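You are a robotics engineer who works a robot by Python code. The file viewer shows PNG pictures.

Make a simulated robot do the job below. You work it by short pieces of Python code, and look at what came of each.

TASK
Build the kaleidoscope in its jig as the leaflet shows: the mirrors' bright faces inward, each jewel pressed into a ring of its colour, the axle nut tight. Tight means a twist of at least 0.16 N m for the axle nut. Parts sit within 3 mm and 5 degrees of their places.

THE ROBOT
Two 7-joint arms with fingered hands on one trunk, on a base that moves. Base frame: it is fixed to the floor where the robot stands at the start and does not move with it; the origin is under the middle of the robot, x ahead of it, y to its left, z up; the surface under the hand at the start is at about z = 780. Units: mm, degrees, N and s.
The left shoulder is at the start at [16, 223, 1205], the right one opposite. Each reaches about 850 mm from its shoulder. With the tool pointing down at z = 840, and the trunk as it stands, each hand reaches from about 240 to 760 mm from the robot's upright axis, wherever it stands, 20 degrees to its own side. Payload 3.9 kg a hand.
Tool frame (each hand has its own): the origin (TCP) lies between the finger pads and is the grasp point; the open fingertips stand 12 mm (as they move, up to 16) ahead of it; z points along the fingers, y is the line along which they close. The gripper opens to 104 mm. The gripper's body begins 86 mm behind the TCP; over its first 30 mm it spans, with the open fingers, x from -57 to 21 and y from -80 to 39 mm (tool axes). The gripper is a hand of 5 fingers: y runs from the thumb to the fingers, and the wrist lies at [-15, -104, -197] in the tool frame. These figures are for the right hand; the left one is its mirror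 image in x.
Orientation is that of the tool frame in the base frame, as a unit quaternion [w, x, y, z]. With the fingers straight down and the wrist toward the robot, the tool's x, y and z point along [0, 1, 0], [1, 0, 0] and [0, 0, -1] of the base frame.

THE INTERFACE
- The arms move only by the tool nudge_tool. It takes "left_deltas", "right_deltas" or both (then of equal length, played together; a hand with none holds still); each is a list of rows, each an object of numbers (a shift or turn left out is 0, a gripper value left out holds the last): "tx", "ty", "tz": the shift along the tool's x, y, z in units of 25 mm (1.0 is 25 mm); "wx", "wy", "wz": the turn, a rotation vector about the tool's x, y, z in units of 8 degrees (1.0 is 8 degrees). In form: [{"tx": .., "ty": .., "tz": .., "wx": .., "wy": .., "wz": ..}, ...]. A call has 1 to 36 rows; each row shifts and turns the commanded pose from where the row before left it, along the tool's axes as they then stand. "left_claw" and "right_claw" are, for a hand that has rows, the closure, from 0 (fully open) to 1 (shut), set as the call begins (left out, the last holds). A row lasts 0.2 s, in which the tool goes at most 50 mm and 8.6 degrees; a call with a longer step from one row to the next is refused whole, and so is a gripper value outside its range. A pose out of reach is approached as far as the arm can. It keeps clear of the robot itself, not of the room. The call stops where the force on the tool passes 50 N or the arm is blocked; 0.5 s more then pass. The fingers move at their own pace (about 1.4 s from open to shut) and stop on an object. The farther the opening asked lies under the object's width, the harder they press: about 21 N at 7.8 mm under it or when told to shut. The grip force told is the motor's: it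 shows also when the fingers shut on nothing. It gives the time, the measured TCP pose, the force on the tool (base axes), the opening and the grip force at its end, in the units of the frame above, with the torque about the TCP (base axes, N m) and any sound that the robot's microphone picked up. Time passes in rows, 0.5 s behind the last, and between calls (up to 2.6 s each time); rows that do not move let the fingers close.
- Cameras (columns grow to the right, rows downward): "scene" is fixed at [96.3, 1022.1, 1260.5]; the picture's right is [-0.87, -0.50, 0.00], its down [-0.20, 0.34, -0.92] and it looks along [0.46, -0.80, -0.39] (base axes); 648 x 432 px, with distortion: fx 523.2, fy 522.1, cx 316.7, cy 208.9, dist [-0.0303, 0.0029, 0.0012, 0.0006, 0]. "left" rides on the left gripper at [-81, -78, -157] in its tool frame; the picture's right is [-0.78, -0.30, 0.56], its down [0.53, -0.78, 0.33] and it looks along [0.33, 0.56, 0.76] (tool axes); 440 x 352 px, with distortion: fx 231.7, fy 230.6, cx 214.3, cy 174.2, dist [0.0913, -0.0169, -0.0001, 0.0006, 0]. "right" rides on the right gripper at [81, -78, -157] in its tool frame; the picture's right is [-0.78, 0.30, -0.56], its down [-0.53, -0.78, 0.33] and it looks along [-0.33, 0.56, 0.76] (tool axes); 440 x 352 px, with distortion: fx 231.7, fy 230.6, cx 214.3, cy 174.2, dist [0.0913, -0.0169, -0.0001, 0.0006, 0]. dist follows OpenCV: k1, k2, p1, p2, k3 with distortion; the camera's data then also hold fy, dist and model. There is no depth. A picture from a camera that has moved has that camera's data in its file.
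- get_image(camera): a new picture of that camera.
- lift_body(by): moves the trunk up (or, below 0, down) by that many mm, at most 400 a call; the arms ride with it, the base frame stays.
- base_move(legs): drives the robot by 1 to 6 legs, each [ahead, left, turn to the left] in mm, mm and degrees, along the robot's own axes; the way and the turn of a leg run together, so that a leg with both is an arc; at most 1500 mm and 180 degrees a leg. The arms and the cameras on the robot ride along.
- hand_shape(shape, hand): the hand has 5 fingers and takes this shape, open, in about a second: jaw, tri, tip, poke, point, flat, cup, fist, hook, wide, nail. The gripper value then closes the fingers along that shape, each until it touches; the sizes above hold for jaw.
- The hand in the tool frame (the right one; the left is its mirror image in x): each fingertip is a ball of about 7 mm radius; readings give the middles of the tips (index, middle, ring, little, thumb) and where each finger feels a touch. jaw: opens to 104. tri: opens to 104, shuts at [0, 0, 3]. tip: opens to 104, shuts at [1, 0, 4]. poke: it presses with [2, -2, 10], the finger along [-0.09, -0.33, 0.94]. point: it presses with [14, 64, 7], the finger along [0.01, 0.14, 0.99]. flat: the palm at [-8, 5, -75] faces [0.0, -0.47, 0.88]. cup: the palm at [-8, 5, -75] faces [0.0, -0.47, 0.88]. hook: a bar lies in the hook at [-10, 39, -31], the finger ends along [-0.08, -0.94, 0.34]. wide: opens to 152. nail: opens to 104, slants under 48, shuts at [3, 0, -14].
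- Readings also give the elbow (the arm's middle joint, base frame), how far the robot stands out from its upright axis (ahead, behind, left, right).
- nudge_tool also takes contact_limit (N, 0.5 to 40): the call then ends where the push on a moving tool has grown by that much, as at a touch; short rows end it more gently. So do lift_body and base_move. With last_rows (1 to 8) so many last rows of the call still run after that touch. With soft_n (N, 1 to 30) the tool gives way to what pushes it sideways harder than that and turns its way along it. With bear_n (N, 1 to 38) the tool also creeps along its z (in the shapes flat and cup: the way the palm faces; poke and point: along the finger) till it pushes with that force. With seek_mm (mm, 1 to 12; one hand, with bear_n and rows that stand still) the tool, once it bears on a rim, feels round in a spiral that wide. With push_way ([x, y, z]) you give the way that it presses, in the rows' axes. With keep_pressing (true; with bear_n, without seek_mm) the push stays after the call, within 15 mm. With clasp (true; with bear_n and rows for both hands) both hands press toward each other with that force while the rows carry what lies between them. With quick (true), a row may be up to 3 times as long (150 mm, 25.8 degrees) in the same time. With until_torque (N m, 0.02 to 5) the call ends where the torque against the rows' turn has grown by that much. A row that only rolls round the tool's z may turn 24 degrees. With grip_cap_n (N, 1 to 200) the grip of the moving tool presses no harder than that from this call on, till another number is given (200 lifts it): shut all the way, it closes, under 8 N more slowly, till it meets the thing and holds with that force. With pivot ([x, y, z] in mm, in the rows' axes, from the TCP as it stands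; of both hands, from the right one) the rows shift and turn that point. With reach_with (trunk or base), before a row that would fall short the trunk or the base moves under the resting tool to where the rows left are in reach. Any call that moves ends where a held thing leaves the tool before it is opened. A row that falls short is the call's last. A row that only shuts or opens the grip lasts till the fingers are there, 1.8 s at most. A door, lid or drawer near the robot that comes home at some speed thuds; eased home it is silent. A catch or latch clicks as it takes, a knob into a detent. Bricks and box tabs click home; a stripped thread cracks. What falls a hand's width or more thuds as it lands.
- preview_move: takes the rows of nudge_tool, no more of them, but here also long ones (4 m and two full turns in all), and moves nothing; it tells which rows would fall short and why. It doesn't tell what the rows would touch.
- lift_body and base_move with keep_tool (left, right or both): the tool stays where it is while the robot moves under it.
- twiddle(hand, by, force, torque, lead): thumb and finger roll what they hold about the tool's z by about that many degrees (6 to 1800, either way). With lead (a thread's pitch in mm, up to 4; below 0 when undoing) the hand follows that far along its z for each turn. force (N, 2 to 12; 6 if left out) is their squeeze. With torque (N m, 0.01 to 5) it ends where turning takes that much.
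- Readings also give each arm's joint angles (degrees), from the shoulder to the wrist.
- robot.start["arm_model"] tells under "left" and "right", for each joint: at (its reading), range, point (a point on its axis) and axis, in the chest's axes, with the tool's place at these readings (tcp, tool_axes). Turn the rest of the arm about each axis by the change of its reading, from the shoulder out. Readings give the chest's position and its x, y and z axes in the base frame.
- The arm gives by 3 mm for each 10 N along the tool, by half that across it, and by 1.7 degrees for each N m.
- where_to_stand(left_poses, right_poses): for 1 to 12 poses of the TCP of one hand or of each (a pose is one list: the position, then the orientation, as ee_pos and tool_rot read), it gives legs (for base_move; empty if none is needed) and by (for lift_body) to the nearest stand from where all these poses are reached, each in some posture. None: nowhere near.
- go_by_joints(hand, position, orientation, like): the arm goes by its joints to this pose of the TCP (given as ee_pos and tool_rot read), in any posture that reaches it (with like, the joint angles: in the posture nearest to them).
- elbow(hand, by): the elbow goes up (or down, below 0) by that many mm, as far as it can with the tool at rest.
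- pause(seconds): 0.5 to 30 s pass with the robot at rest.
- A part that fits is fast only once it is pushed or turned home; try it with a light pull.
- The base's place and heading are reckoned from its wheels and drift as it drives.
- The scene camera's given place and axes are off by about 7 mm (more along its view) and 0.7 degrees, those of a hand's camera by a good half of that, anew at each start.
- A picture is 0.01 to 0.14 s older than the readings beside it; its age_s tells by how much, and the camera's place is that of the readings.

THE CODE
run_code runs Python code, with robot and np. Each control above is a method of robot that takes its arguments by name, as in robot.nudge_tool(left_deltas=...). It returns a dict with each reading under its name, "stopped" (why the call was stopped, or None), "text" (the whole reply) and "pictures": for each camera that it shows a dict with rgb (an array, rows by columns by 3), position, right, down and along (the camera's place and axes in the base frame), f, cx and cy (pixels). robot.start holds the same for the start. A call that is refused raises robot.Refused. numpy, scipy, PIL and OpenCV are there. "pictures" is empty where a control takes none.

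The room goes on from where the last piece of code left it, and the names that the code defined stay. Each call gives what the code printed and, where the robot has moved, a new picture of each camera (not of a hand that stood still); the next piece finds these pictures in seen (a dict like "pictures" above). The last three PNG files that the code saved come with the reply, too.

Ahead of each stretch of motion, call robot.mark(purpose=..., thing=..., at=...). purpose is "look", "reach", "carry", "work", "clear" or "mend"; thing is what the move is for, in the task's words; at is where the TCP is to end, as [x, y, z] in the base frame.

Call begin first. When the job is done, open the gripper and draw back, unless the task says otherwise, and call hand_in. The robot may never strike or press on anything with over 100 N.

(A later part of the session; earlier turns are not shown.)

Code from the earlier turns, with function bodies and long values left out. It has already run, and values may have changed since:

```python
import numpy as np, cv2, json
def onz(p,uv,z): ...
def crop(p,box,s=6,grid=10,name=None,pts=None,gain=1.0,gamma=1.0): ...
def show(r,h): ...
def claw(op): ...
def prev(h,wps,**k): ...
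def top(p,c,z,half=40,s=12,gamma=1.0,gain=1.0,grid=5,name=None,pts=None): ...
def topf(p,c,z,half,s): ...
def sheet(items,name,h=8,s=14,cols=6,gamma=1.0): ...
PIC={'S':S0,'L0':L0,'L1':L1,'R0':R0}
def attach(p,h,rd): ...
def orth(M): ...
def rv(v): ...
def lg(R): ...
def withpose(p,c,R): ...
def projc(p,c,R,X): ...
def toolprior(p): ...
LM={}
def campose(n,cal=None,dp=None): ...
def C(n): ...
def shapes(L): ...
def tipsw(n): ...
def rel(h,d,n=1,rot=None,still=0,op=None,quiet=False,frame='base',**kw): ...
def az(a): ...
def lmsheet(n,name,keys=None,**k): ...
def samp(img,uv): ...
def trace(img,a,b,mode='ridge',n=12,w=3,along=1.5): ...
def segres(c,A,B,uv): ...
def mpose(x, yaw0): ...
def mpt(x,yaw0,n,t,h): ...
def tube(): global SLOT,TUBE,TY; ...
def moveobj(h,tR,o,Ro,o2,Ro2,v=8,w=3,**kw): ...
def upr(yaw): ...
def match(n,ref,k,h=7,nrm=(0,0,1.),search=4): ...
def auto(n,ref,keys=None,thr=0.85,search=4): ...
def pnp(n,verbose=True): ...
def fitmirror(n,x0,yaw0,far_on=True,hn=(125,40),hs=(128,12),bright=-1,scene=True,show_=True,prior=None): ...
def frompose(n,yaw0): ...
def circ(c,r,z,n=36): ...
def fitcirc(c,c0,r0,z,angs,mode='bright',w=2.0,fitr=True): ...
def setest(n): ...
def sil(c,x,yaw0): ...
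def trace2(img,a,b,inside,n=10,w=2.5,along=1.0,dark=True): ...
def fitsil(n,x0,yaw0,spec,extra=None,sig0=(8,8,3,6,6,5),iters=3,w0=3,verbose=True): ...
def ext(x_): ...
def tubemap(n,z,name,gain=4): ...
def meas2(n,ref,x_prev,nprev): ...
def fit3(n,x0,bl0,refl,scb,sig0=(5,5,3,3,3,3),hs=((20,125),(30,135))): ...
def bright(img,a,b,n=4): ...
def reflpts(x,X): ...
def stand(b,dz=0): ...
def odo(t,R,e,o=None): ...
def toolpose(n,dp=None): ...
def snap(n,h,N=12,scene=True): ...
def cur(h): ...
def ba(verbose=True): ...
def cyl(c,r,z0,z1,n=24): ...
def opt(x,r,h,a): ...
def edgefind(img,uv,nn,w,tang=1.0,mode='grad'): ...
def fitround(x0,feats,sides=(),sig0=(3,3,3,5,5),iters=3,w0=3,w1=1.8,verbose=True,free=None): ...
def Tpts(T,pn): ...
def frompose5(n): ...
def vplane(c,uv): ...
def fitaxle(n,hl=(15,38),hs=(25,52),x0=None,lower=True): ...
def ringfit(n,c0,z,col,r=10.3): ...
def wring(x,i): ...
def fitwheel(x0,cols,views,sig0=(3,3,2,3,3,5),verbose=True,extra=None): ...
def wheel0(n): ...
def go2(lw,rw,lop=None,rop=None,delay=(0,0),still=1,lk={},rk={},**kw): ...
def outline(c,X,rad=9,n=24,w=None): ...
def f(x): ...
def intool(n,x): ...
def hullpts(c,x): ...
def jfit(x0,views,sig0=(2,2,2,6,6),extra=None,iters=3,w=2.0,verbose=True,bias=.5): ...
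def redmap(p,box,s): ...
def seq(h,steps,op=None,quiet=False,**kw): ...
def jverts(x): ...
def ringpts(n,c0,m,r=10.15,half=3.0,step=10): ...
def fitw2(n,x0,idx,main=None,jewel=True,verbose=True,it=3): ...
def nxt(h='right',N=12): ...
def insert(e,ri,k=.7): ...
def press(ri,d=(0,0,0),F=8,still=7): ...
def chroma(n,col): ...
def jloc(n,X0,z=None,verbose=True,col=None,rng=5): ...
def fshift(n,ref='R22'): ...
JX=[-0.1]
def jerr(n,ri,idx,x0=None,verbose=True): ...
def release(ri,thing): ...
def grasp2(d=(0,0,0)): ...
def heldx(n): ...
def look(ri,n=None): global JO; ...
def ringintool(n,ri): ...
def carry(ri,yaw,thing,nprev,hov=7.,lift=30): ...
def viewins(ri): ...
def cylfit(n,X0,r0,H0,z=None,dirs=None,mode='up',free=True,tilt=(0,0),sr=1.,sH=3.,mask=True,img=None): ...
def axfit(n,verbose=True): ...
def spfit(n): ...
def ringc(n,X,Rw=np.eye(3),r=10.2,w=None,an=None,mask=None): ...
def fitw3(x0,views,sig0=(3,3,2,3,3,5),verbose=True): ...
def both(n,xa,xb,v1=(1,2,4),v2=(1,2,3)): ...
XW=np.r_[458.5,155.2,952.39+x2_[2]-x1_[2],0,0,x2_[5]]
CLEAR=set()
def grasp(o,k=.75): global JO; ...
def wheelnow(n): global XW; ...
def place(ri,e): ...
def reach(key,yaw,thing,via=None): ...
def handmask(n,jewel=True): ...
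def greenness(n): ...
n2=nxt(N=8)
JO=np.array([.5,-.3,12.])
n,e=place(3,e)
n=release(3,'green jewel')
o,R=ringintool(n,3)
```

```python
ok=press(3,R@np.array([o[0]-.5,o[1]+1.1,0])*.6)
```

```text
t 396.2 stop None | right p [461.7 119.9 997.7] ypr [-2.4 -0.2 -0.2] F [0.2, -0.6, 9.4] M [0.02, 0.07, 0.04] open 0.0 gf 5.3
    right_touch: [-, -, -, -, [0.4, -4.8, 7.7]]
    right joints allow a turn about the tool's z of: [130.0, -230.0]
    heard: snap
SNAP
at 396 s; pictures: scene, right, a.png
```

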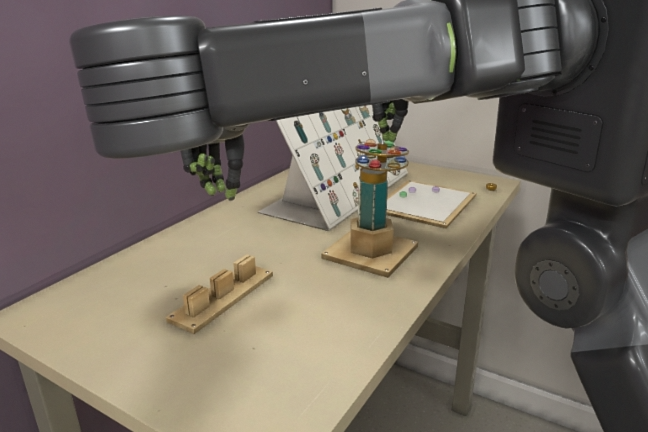

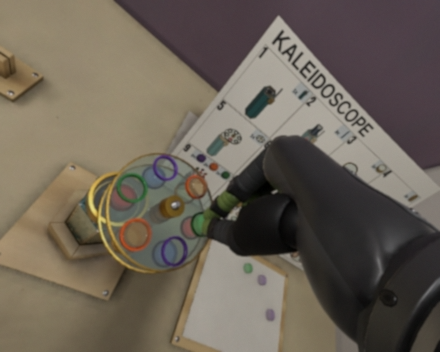

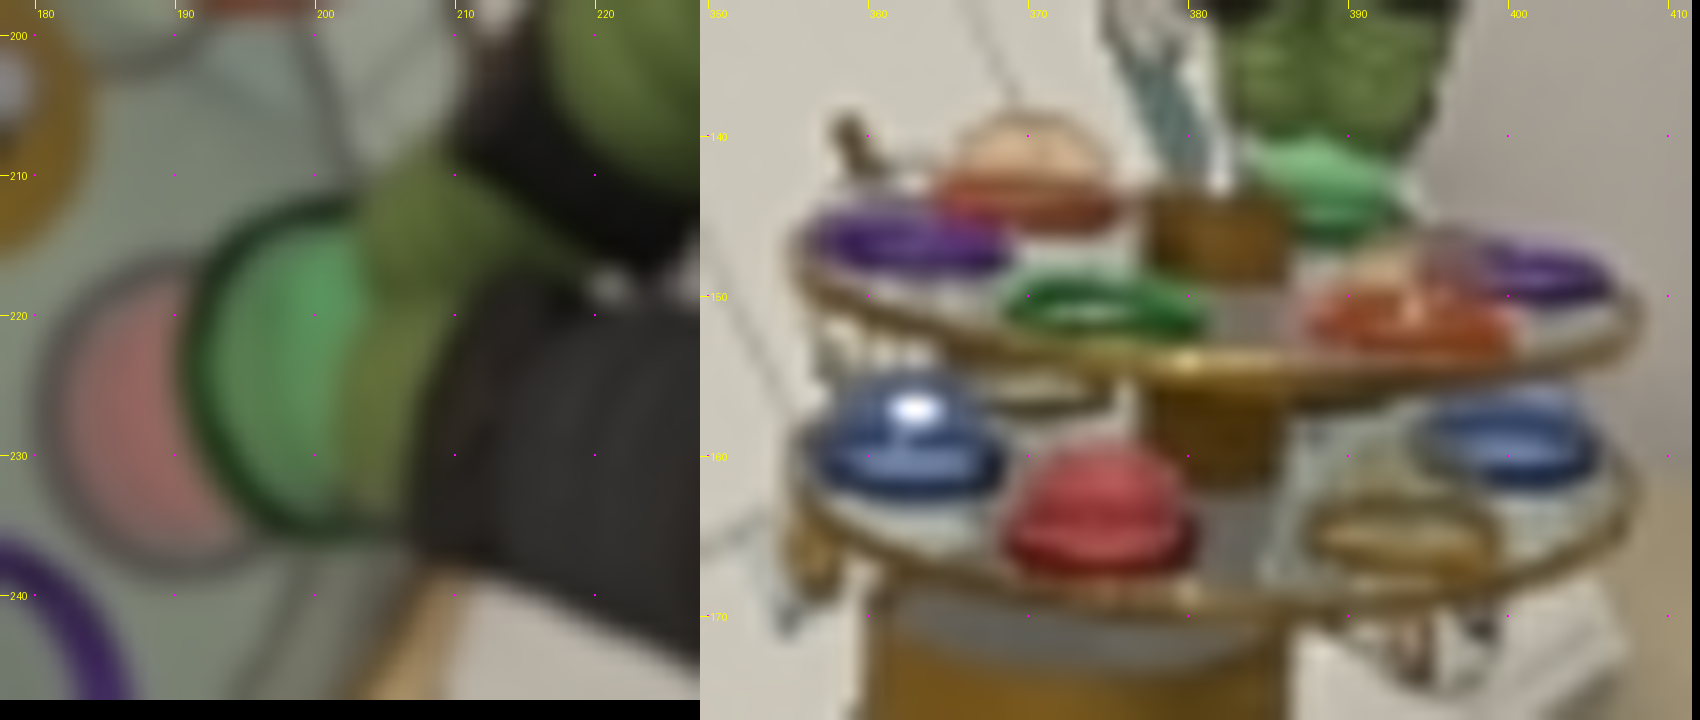

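```python
CLEAR.add(3)
c=C('R111')
print([k for k in PIC if k.startswith('R')][-10:])
for uv in [(135,2),(180,72),(232,153)]: print(np.round(onz(c,uv,783),1))
print({k:np.round(v,0) for k,v in LM.items()})
crop(PIC['R111'],(0,0,440,352),3,name='a.png')
```

```text
['R111', 'R112', 'R113', 'R114', 'R115', 'R116', 'R117', 'R118', 'R119', 'R120']
[582.2 146.7 783. ]
[574.2  58.2 783. ]
[563.  -54.5 783. ]
{'j1': array([524., 251., 792.]), 'j3': array([398., 256., 792.]), 'j4': array([394., 130., 792.]), 'r1': array([634., 547., 790.]), 'r2': array([589., 549., 790.]), 'r3': array([582., 363., 790.]), 't1': array([ 528., -204.,  788.]), 't2': array([ 362., -198.,  788.]), 't3': array([370.,   7., 788.]), 'axle': array([457., 156., 996.]), 'hub1': array([750., 254., 794.]), 'TL': array([ 725.,  141., 1045.]), 'BL': array([573., 145., 790.]), 'TR': array([ 710., -281., 1044.]), 'BR': array([ 559., -274.,  786.]), 'm1a': array([610., 528., 938.]), 'm1b': array([610., 501., 937.]), 'm2a': array([608., 468., 938.]), 'm2b': array([608., 442., 937.]), 'h3': array([446., 215., 931.]), 'foot': array([766., 138., 783.]), 'j2': array([520., 125., 792.]), 'r4': array([628., 362., 790.]), 'h1': array([487., 190., 931.]), 'h6': array([472., 166., 931.]), 'h4': array([431., 191., 931.]), 'h2': array([474., 214., 931.]), 'h5': array([445., 167., 931.]), 'm3a': array([606., 409., 938.]), 'm3b': array([606., 382., 937.]), 'spL': array([860., 526., 803.]), 'cap': array([720., 395., 798.]), 'B1': array([ 503., -171.,  794.]), 'P1': array([ 495., -133.,  794.]), 'G1': array([503., -94., 795.]), 'P2': array([ 445., -163.,  794.]), 'R1': array([ 443., -124.,  794.]), 'R2': array([ 399., -163.,  794.]), 'G2': array([465., -82., 795.]), 'O1': array([ 403., -108.,  795.]), 'Y1': array([422., -70., 796.]),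 'B2': array([476., -43., 794.]), 'O2': array([443., -39., 795.]), 'Y2': array([411., -20., 795.]), 'spS': array([ 433., -325.,  785.]), 'nut': array([ 334., -268.,  787.]), 't5': array([536.,   1., 788.])}
at 396 s; pictures: a.png
```

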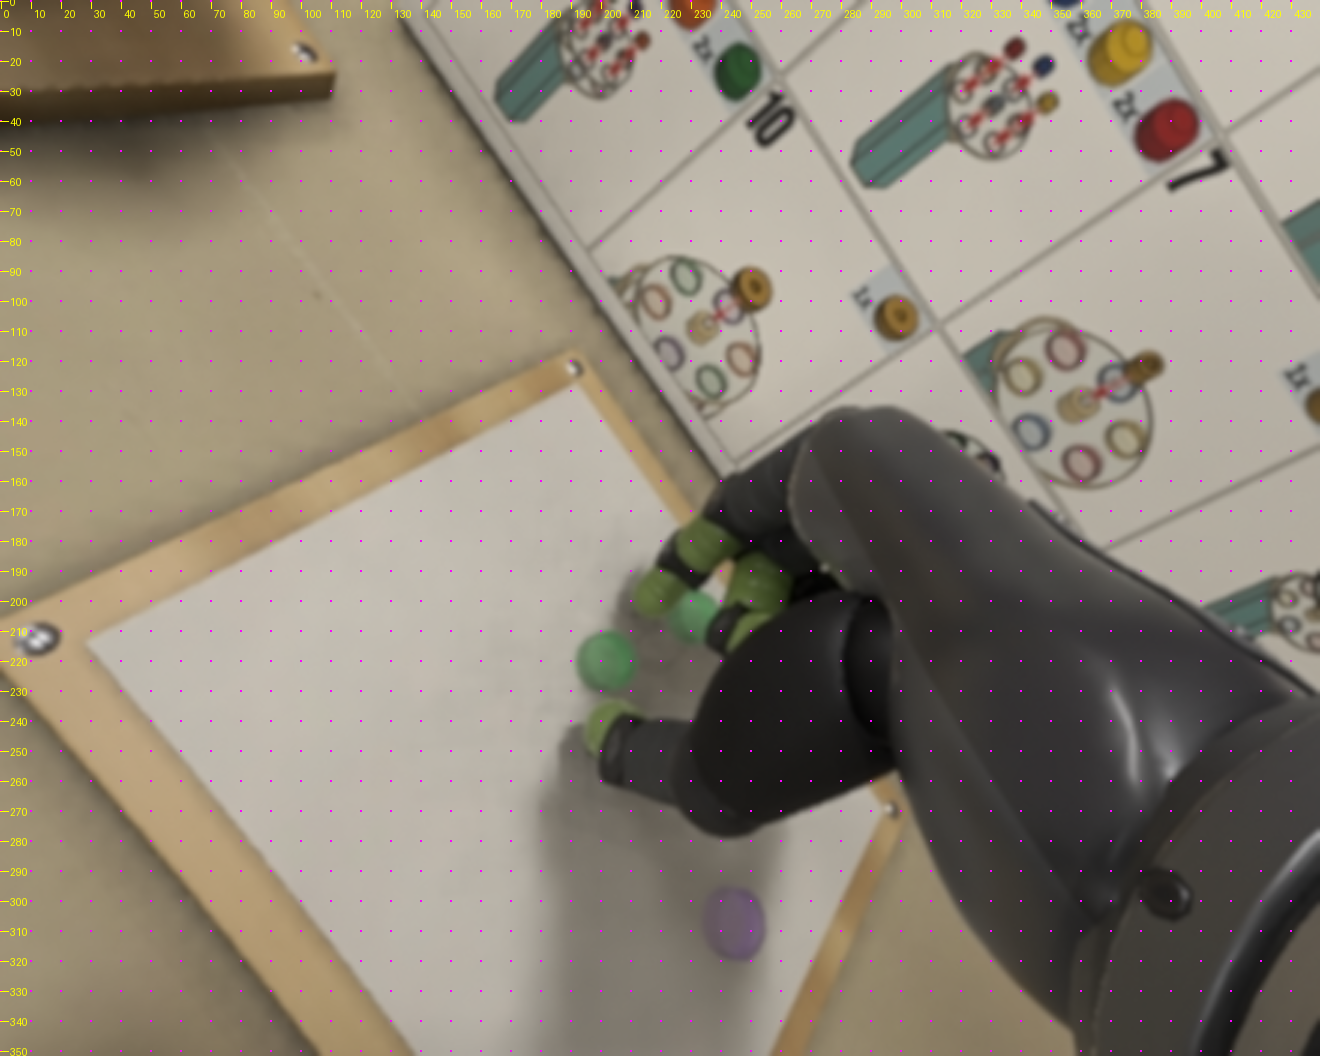

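```python
n,x,o=reach('G1',8,'green jewel')
```

```text
t 399.6 stop None | right p [501.39 -93.47 812.7 ] ypr [ 8.2  0.2 -0.1] F [0.2, -1.2, 0.1] M [0.01, -0.02, 0.0] open 28.5 gf 0.1
    right joints allow a turn about the tool's z of: [180.0, 0.0]
jewel [502.4 -94.2 790.1] in tool [-0.8   2.01 22.54] n 24 bias 0.91 rms 0.12
tcp [500.4 -93.7 812.6] aim [502.94 -94.09 818.  ]
at 400 s; pictures: scene, right, a.png
```

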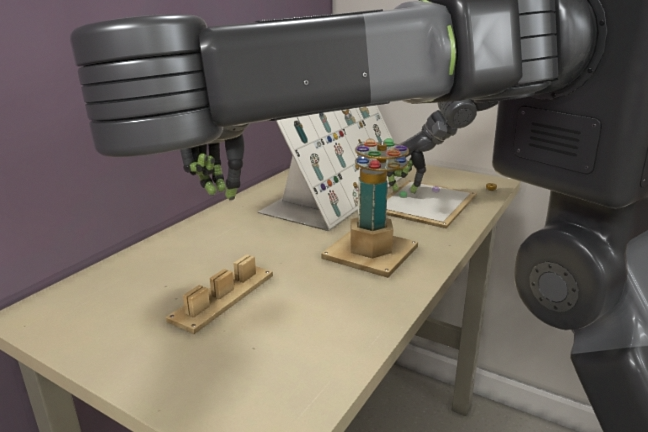

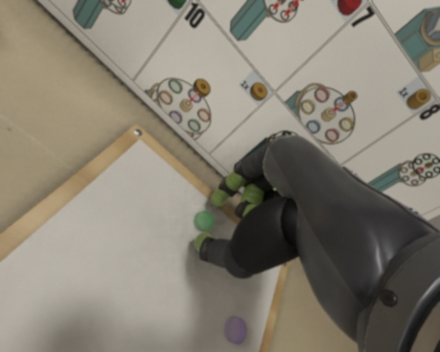

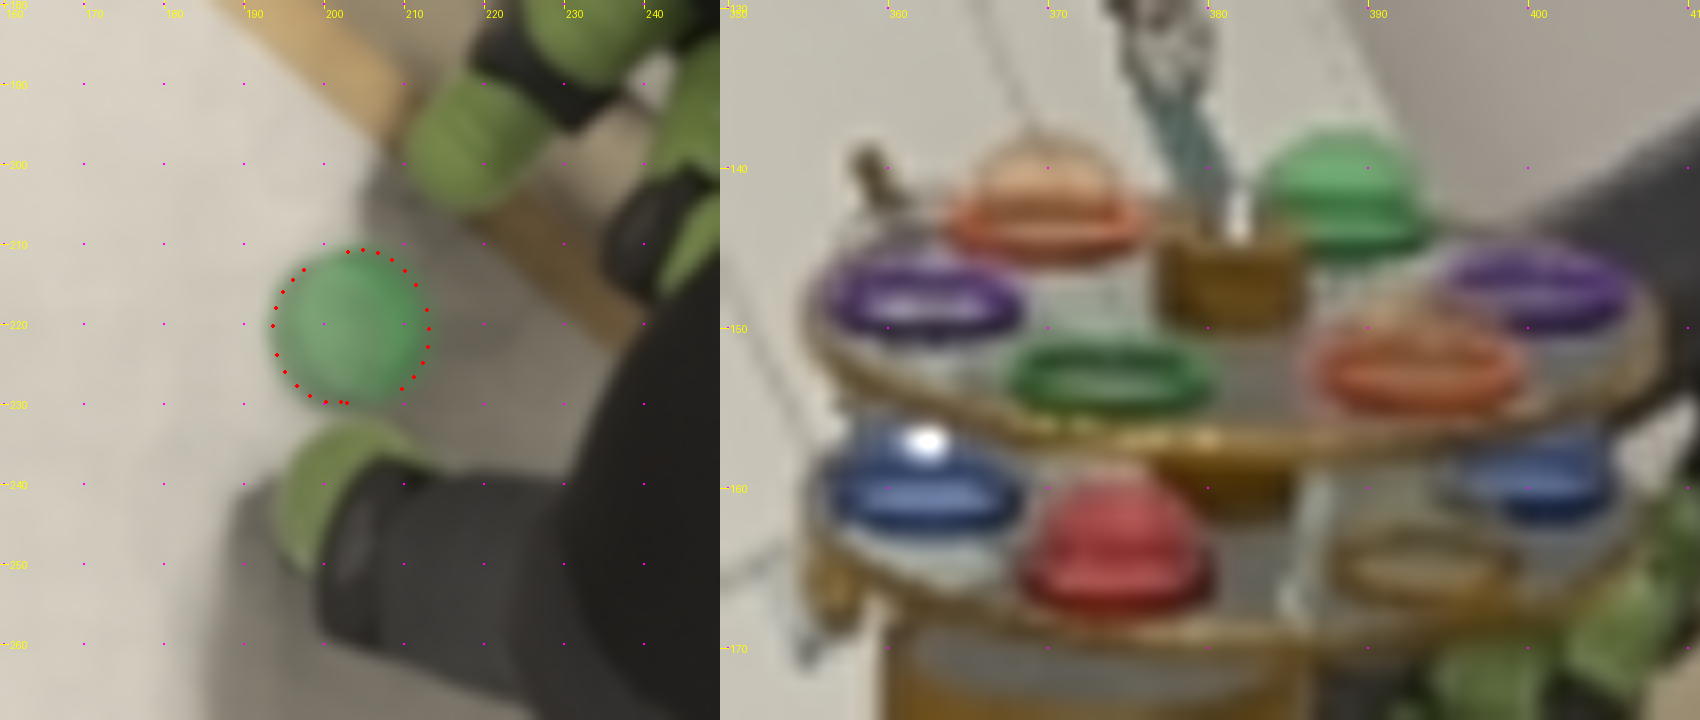

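```python
c=C(n)
for uv in [(186,181),(196,190),(206,198.5),(220,210),(235,223)]: print(np.round(onz(c,uv,790.1),1))
t,R=toolpose(n);print('nail',np.round(x[:3]+R@np.array([2,23,0]),1))
```

```text
[525.5 -61.1 790.1]
[524.9 -74.2 790.1]
[524.7 -87.4 790.1]
[ 524.8 -106.3  790.1]
[ 524.4 -127.7  790.1]
nail [524.9 -89.  790. ]
at 400 s; pictures: none, as the robot has not moved
```

```python
def grasp(o,k=.75,op=None,yb=.4):
    global JO
    p,R=cur('right');d=R@np.array([(o[0]+.1)*k,(o[1]-yb)*k,0]);dz=-(o[2]-12-.8)
    r=seq('right',[(d+[0,0,dz+5.5],2),([0,0,-5.5],2)],**({} if op is None else dict(op=op)))
    n=nxt(N=8);t,R=toolpose(n);x,o2,P=jloc(n,t+R@np.array([0,0,12.]),rng=3)
    e=np.array([o2[0]+.1,o2[1]-yb,0]);e=np.where(np.abs(e)>[.8,1.5,0],e,0)
    n=grasp2(R@e*.7+[0,0,-max(o2[2]-13.5,0)])
    if n: JX[0]=float(np.clip(heldx(n)[0]+.2,-2.5,2.5));JO=np.array([JX[0],-.15+fshift(n).mean(),12.])
    return n
n=grasp(o,op=23,yb=.9)
```

```text
t 400.9 stop None | right p [500.99 -93.67 804.5 ] ypr [ 8.2  0.2 -0.1] F [-0.1, -0.4, -0.7] M [0.01, 0.0, -0.02] open 23.2 gf 0.0
    right joints allow a turn about the tool's z of: [170.0, 0.0]
jewel [501.  -94.9 790.1] in tool [-0.66 -0.09 13.95] n 15 bias 0.85 rms 0.12
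t 402.3 stop None | right p [501.9  -93.97 801.8 ] ypr [ 8.  -0.1 -0.1] F [0.5, -0.1, 4.0] M [0.05, -0.04, -0.02] open 22.1 gf 0.1
    right_touch: [[3.3, 19.5, 12.0], -, -, -, -]
    right joints allow a turn about the tool's z of: [170.0, 0.0]
jewel [501.9 -95.8 790. ] in tool [-1.  -0.7 12.1] n 15 bias 0.87 rms 0.18
t 404.4 stop None | right p [501.39 -93.77 802.2 ] ypr [ 8.   0.1 -0.1] F [0.1, 0.1, 2.2] M [0.03, -0.04, 0.01] open 11.3 gf 5.1
    right_touch: [[0.8, 8.7, 7.0], -, -, -, [-0.6, -11.7, 4.9]]
    right joints allow a turn about the tool's z of: [170.0, 0.0]
fingers [-2.  -0.3]
jewel [500.3 -95.3 790.5] in tool [-1.16 -1.05 12.1 ] n 10 bias 1.01 rms 0.12
at 404 s; pictures: scene, right, a.png
```

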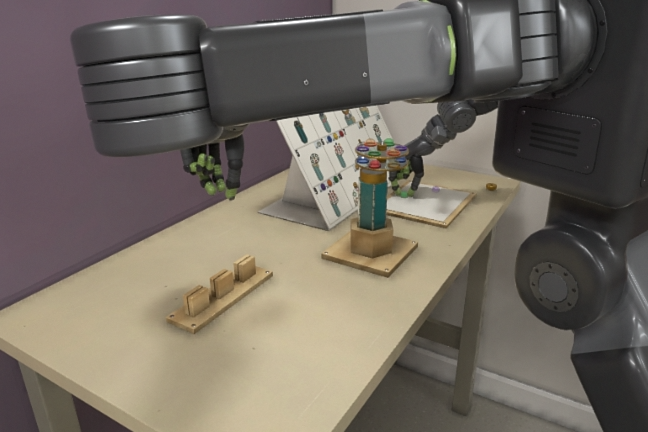

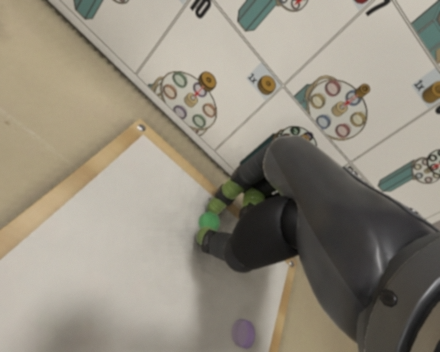

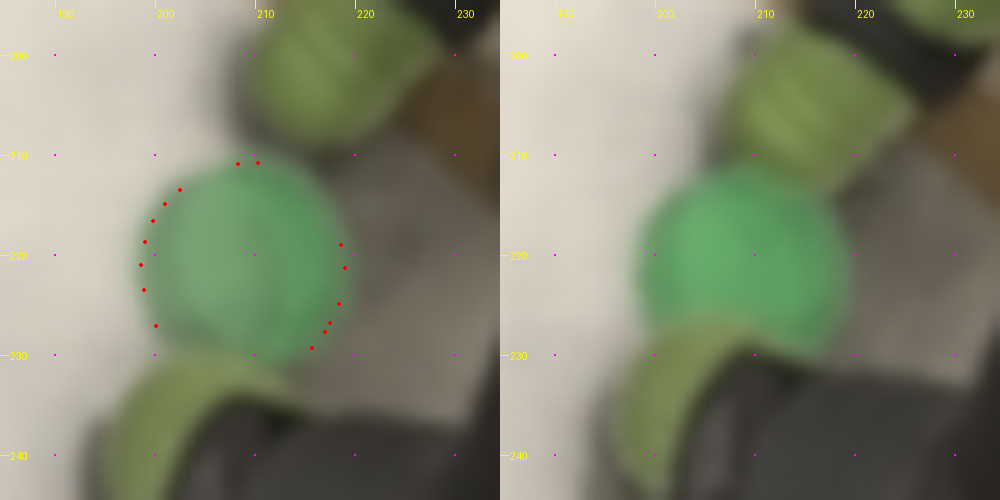

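```python
n,x,e=carry(0,2,'green jewel',n)
```

```text
wheel az 90.4
t 408.3 stop None | right p [ 461.63  188.31 1001.5 ] ypr [2.3 0.2 0.4] F [-0.5, 1.0, 0.7] M [0.0, 0.02, -0.02] open 10.8 gf 3.1
    right_touch: [[-0.9, 7.9, 5.5], -, -, -, [0.2, -10.2, 5.6]]
    right joints allow a turn about the tool's z of: [110.0, -230.0]
R125 {'j1': 0.93, 'j4': 0.59, 't3': 0.0}
R125 dp [-0.51 -0.1  -0.18 -0.01  0.04  0.01] rms 0.11 {}
fingers [-1.  -0.7] -0.7 JO [-0.96 -0.9  12.  ]
wheel [458.83 155.38 975.56   0.     0.    91.1 ] {0: (24, 10.23, 0.14), 1: (26, 10.17, 0.22), 2: (27, 10.27, 0.23), 3: (0, 0, 0), 4: (0, 0, 0), 5: (11, 10.21, 0.18)}
tcp [ 459.7  189.  1002.5] err [-0.62  2.31 -9.62]
at 408 s; pictures: scene, right, a.png
```

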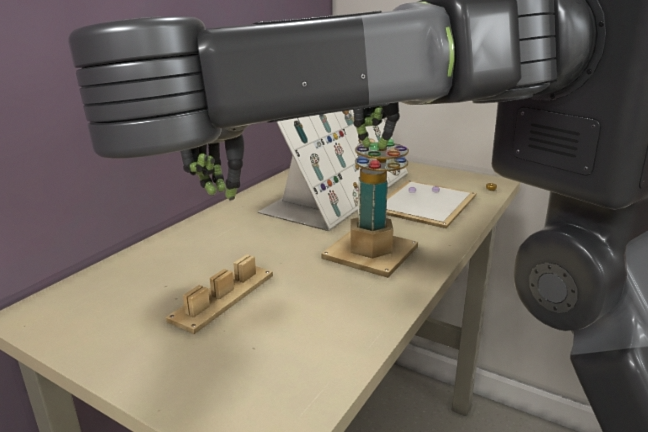

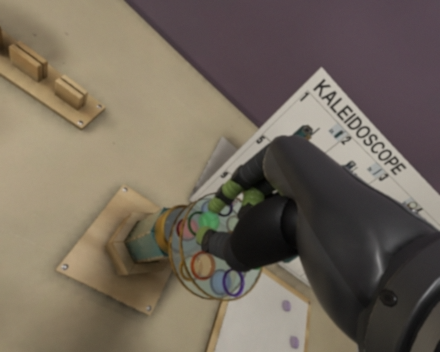

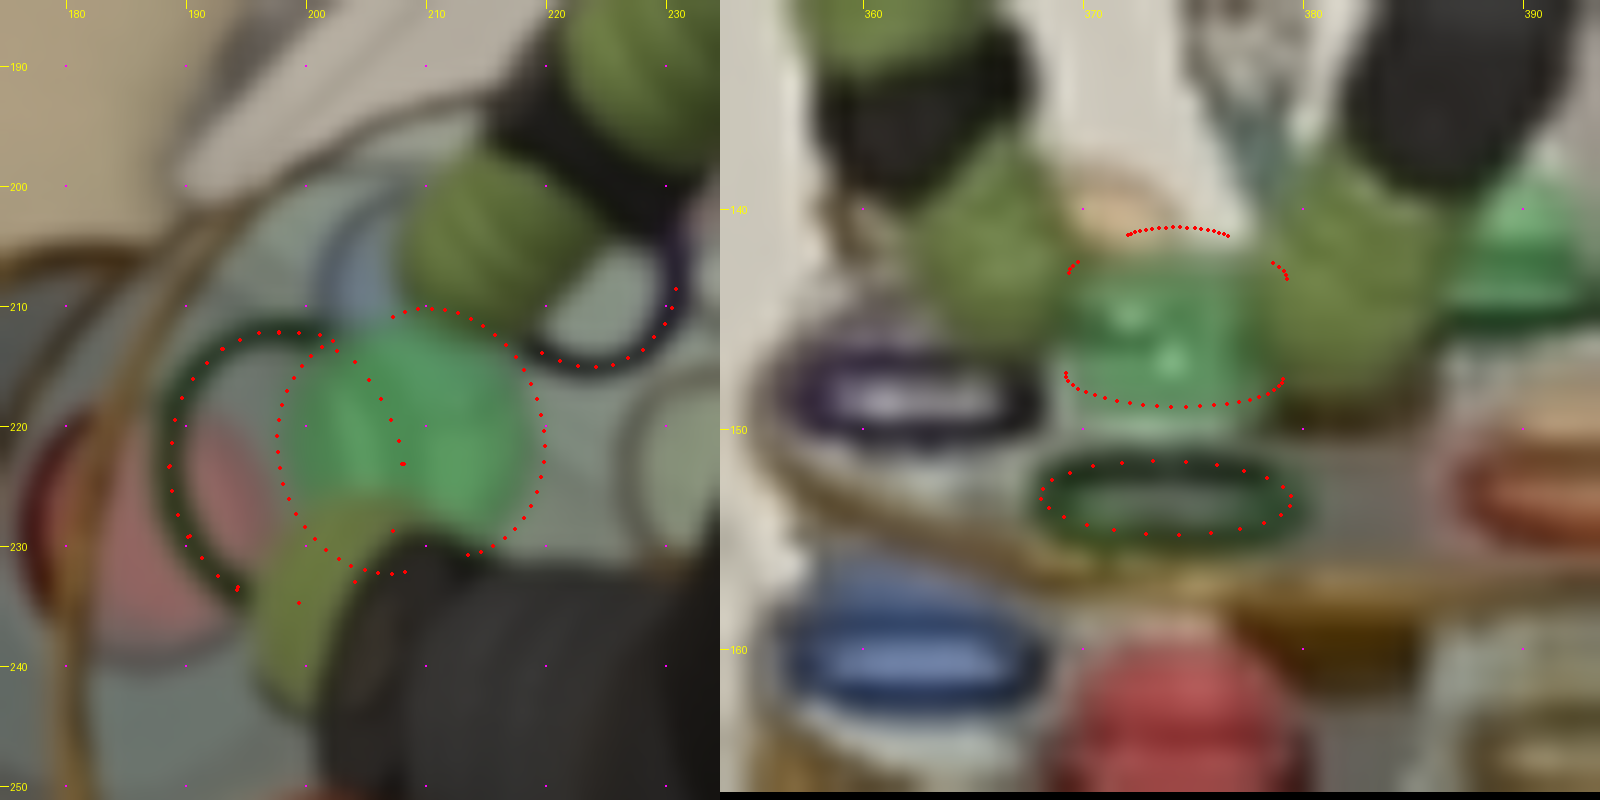

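```python
n,e=place(0,e)
```

```text
t 408.9 stop None | right p [460.11 191.49 997.2 ] ypr [2.3 0.3 0.3] F [0.5, -0.2, 0.5] M [0.03, -0.01, 0.02] open 10.8 gf 3.3
    right_touch: [[-1.3, 8.2, 5.2], -, -, -, [-0.4, -10.1, 5.5]]
    right joints allow a turn about the tool's z of: [110.0, -230.0]
R126 {'j1': 0.95, 'j4': 0.61, 't3': 0.0}
R126 dp [-0.24  0.09 -0.1   0.    0.02  0.01] rms 0.05 {}
fingers [-1.  -0.7] -0.5 JO [-0.96 -0.85 12.  ]
wheel [458.87 155.76 975.56   0.     0.    91.17] {0: (15, 10.12, 0.24), 1: (22, 10.09, 0.24), 2: (27, 10.21, 0.33), 3: (0, 0, 0), 4: (0, 0, 0), 5: (14, 10.31, 0.21)}
tcp [459.9 192.1 997.7] err [-0.82 -0.43 -4.82]
t 410.5 stop None | right p [458.7  192.48 989.1 ] ypr [2.4 0.4 0.4] F [0.5, 0.5, 1.9] M [-0.01, -0.01, 0.0] open 10.2 gf 2.8
    right_touch: [[-1.6, 8.2, 5.1], -, -, -, [-1.3, -10.9, 2.5]]
    right joints allow a turn about the tool's z of: [100.0, -230.0]
tcp [458.4 193.3 989.2]
at 410 s; pictures: scene, right, b.png, a.png
```

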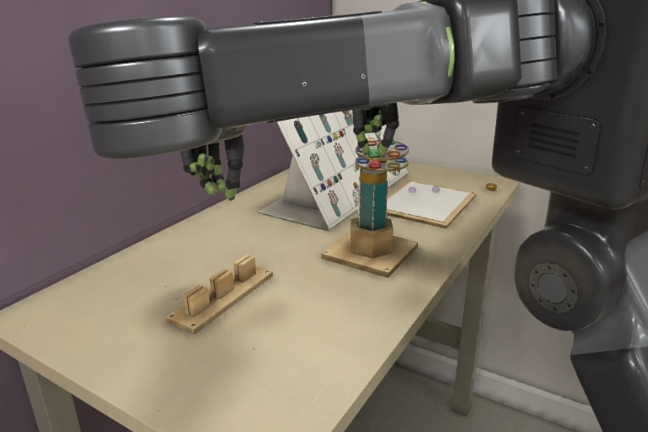

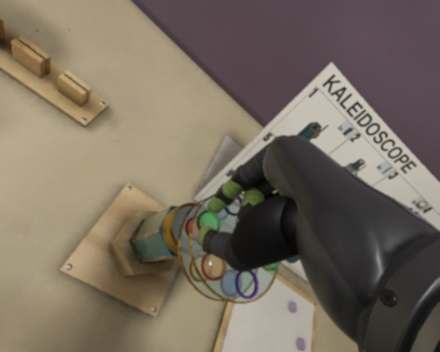

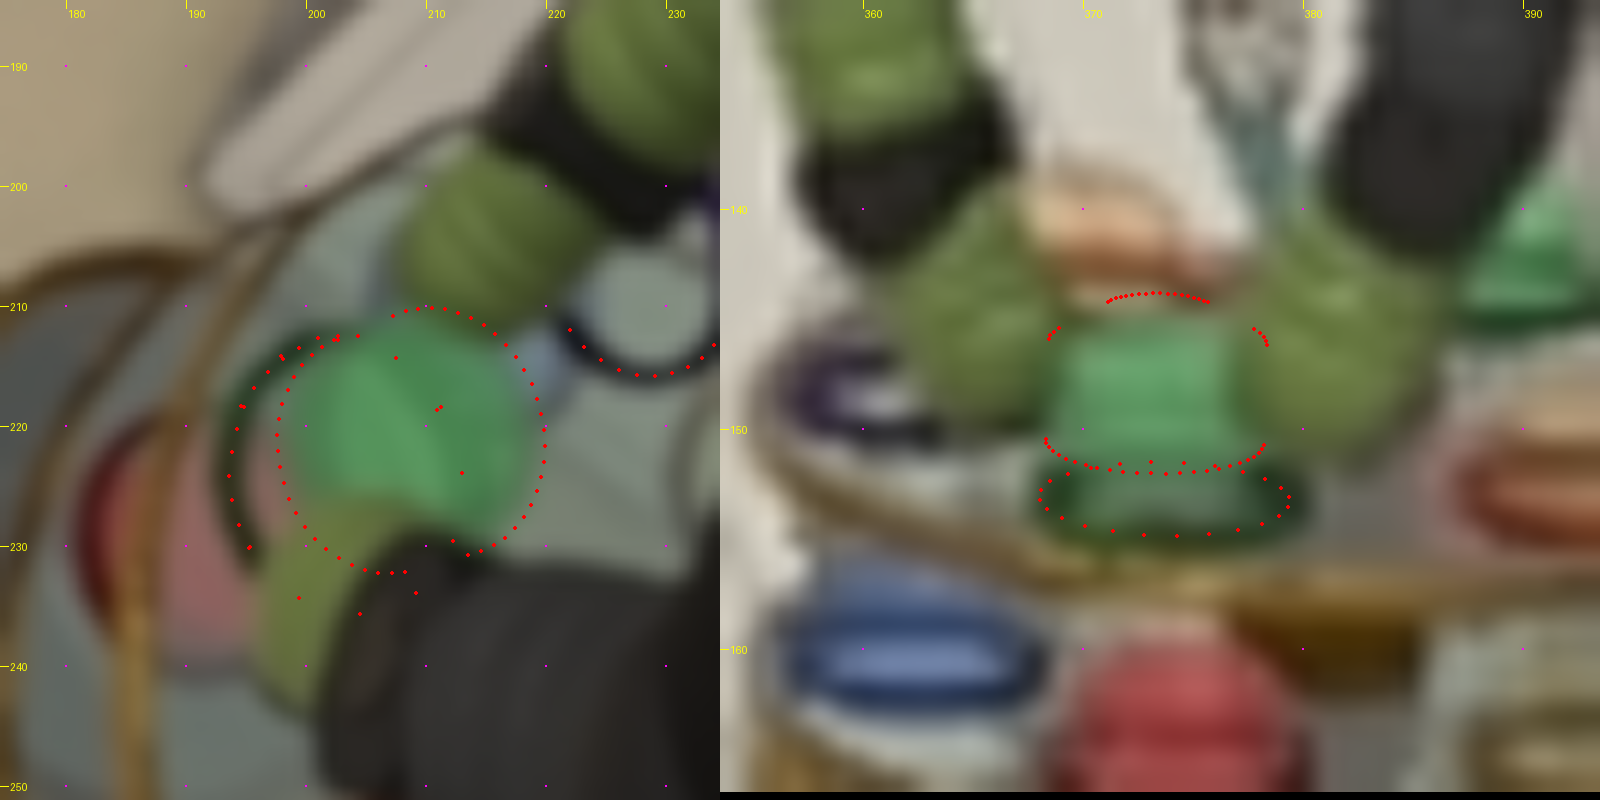

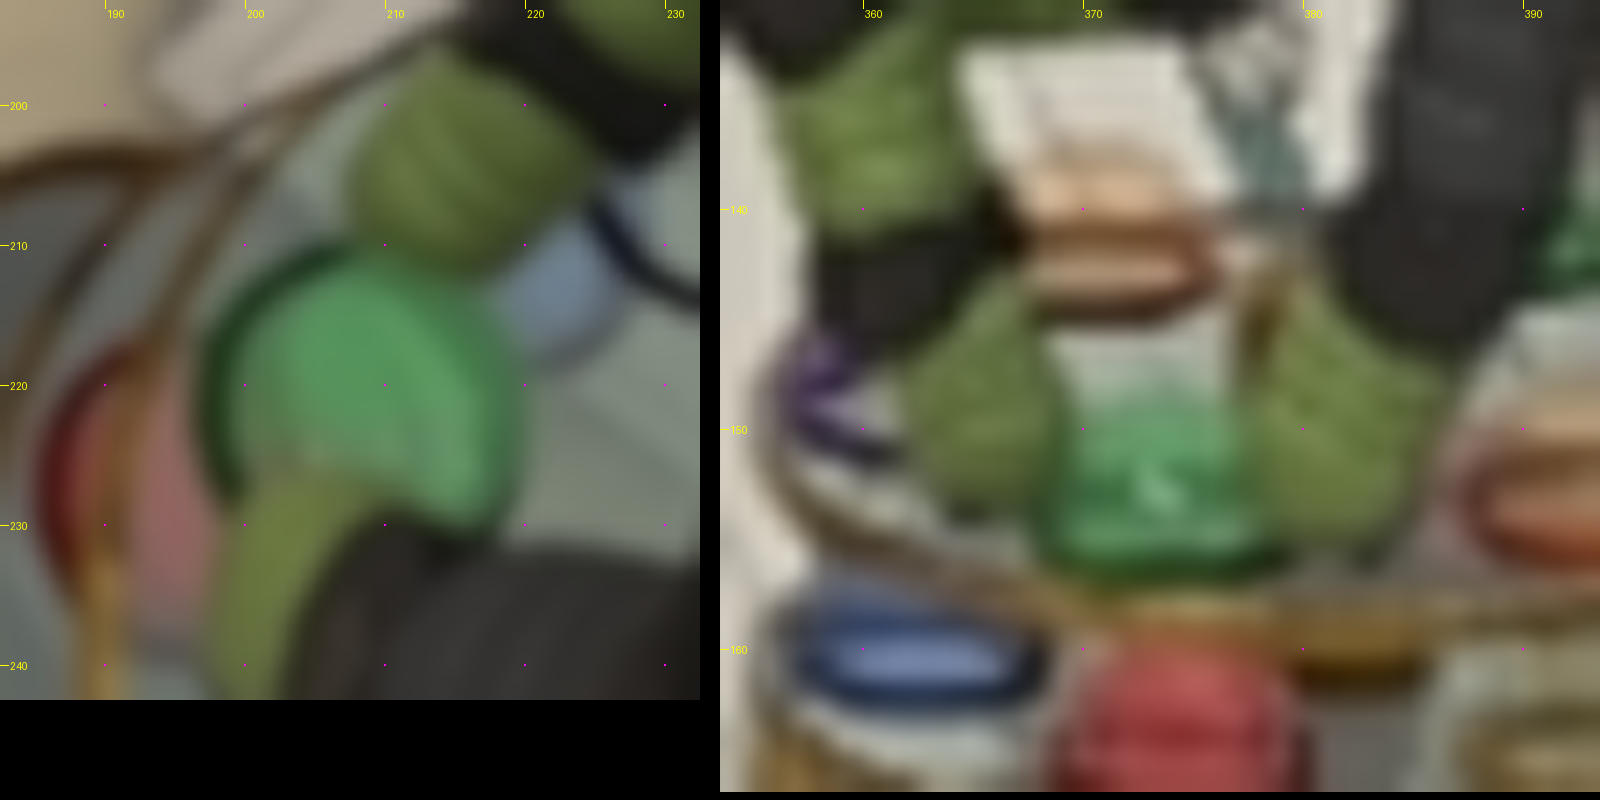

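```python
n=release(0,'green jewel');o,R=ringintool(n,0)
```

```text
t 412.8 stop None | right p [ 459.21  190.39 1004.6 ] ypr [2.1 0.3 0.5] F [0.2, -0.2, 0.1] M [0.04, 0.02, 0.02] open 22.3 gf 0.1
    right joints allow a turn about the tool's z of: [110.0, -230.0]
tcp [ 458.9  190.8 1004.9]
wheel [458.49 155.71 975.56   0.     0.    89.76] {0: (9, 10.21, 0.66), 1: (20, 10.22, 0.65), 2: (27, 10.28, 0.19), 3: (0, 0, 0), 4: (0, 0, 0), 5: (4, 9.68, 0.67)}
ring in tool [-0.2 -0.2 24. ]
at 413 s; pictures: scene, right, a.png
```

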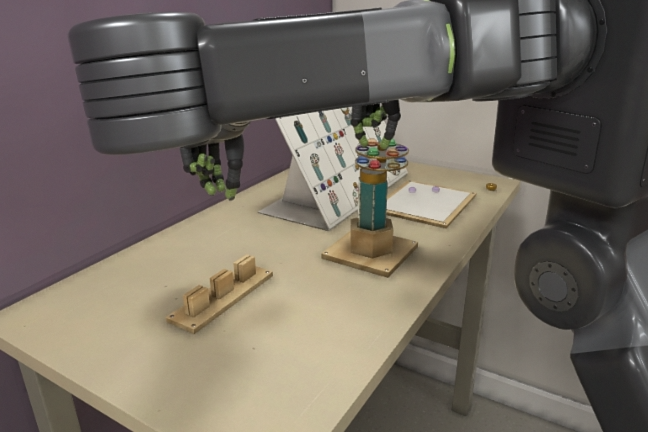

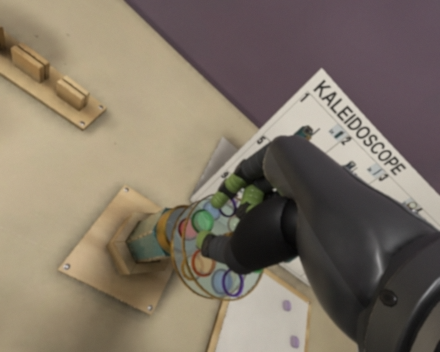

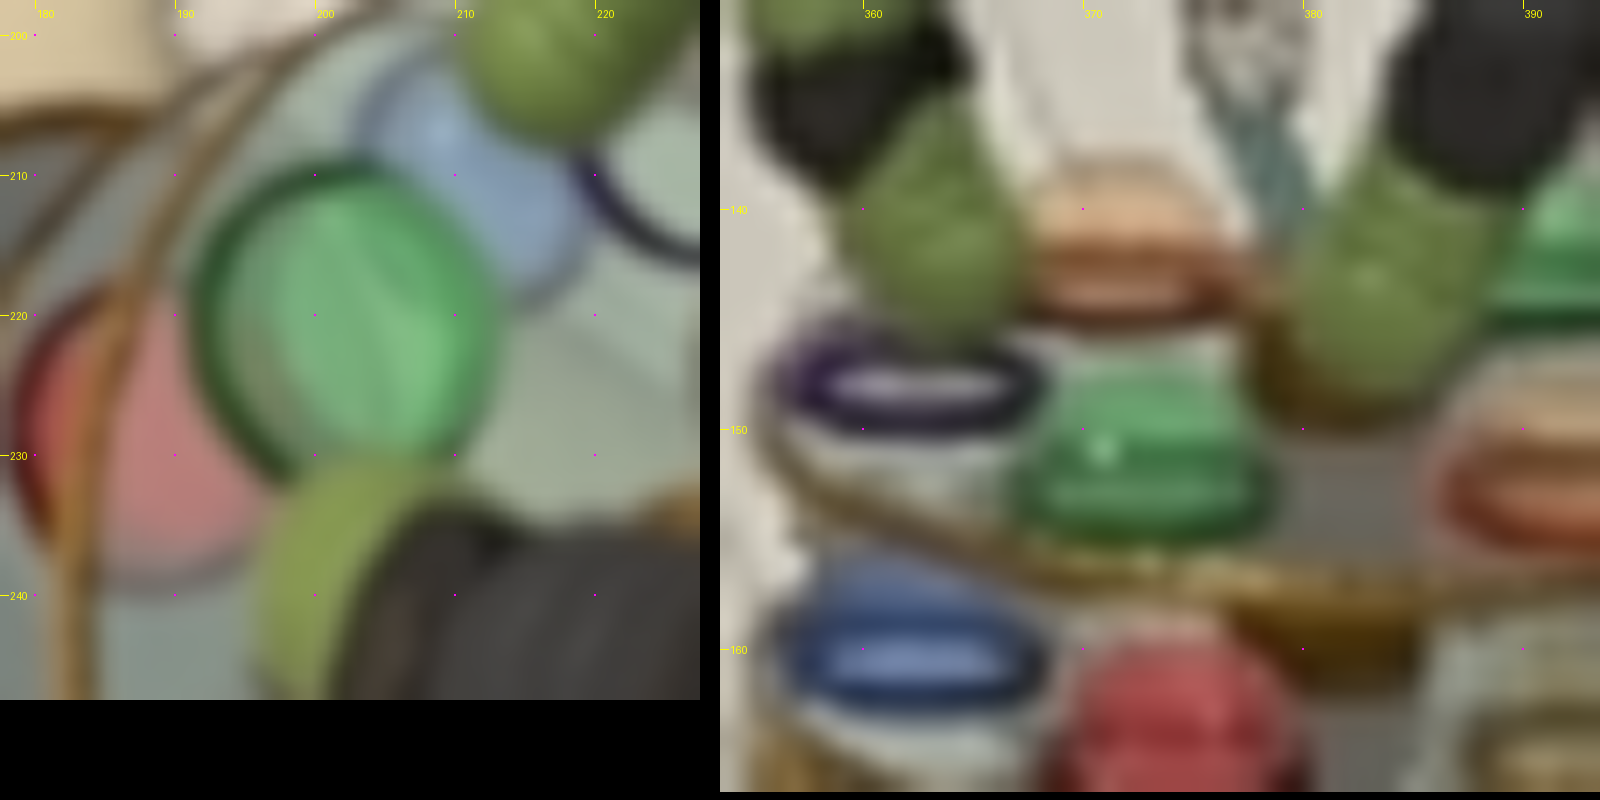

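```python
t,R=toolpose(n);o2=R.T@(onz(C(n),(201.5,221.5),wring(XW,0)[2])-t);print(np.round(o2,1))
o=(o+o2)/2
ok=press(0,R@np.array([o[0]-.5,o[1]+1.1,0])*.6+[0,0,-1])
```

```text
[-1.9  2.6 24. ]
t 415.0 stop None | right p [461.11 191.4  998.1 ] ypr [2.3 0.1 0.4] F [-0.1, 0.5, 8.4] M [-0.01, 0.07, -0.05] open 0.0 gf 5.4
    right joints allow a turn about the tool's z of: [110.0, -230.0]
    heard: snap
SNAP
at 415 s; pictures: scene, right, a.png
```

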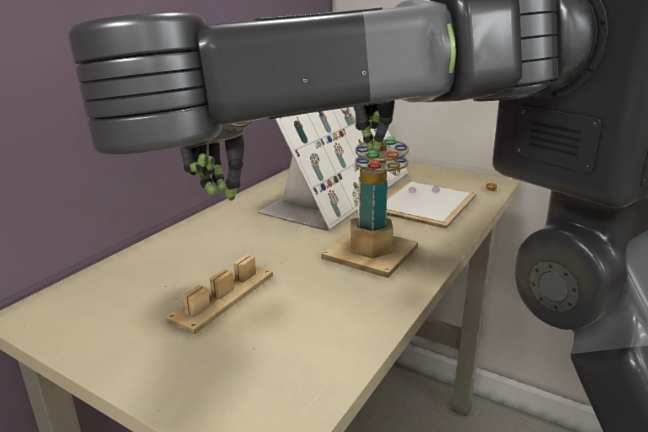

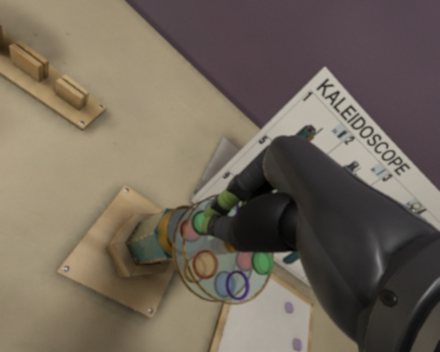

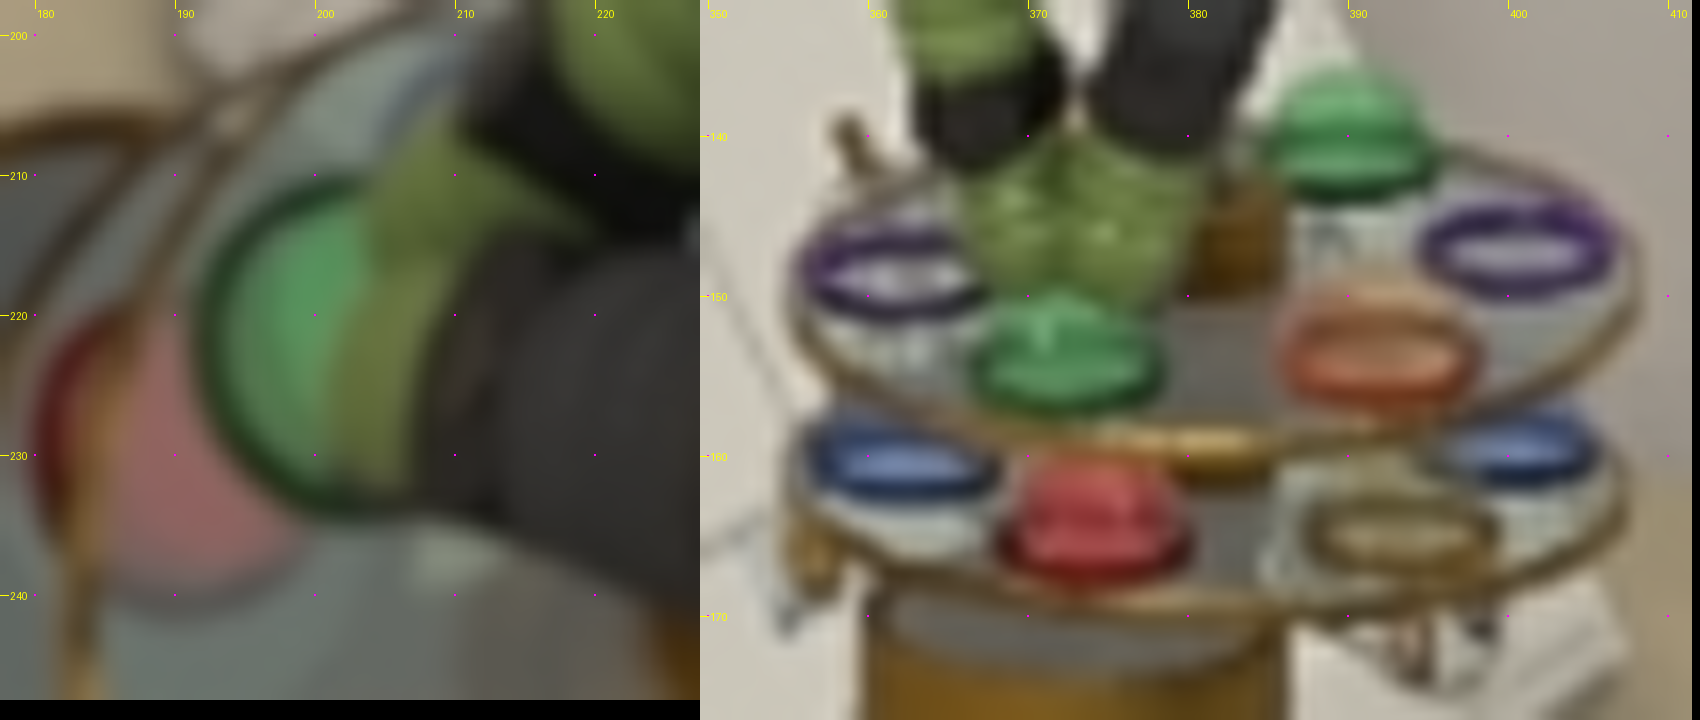

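```python
CLEAR.add(0)
n,x,o=reach('P2',-25,'purple jewel')
```

```text
t 418.8 stop None | right p [ 441.99 -165.47  814.3 ] ypr [-25.   -0.1  -0.1] F [-0.1, -0.2, -0.2] M [0.01, -0.01, 0.0] open 29.9 gf 0.1
    right joints allow a turn about the tool's z of: [140.0, -30.0]
jewel [ 444.6 -164.2  790.1] in tool [ 2.87  1.63 24.36] n 24 bias 0.87 rms 0.15
tcp [ 441.9 -166.1  814.5] aim [ 444.62 -163.38  818.  ]
at 419 s; pictures: scene, right, a.png
```

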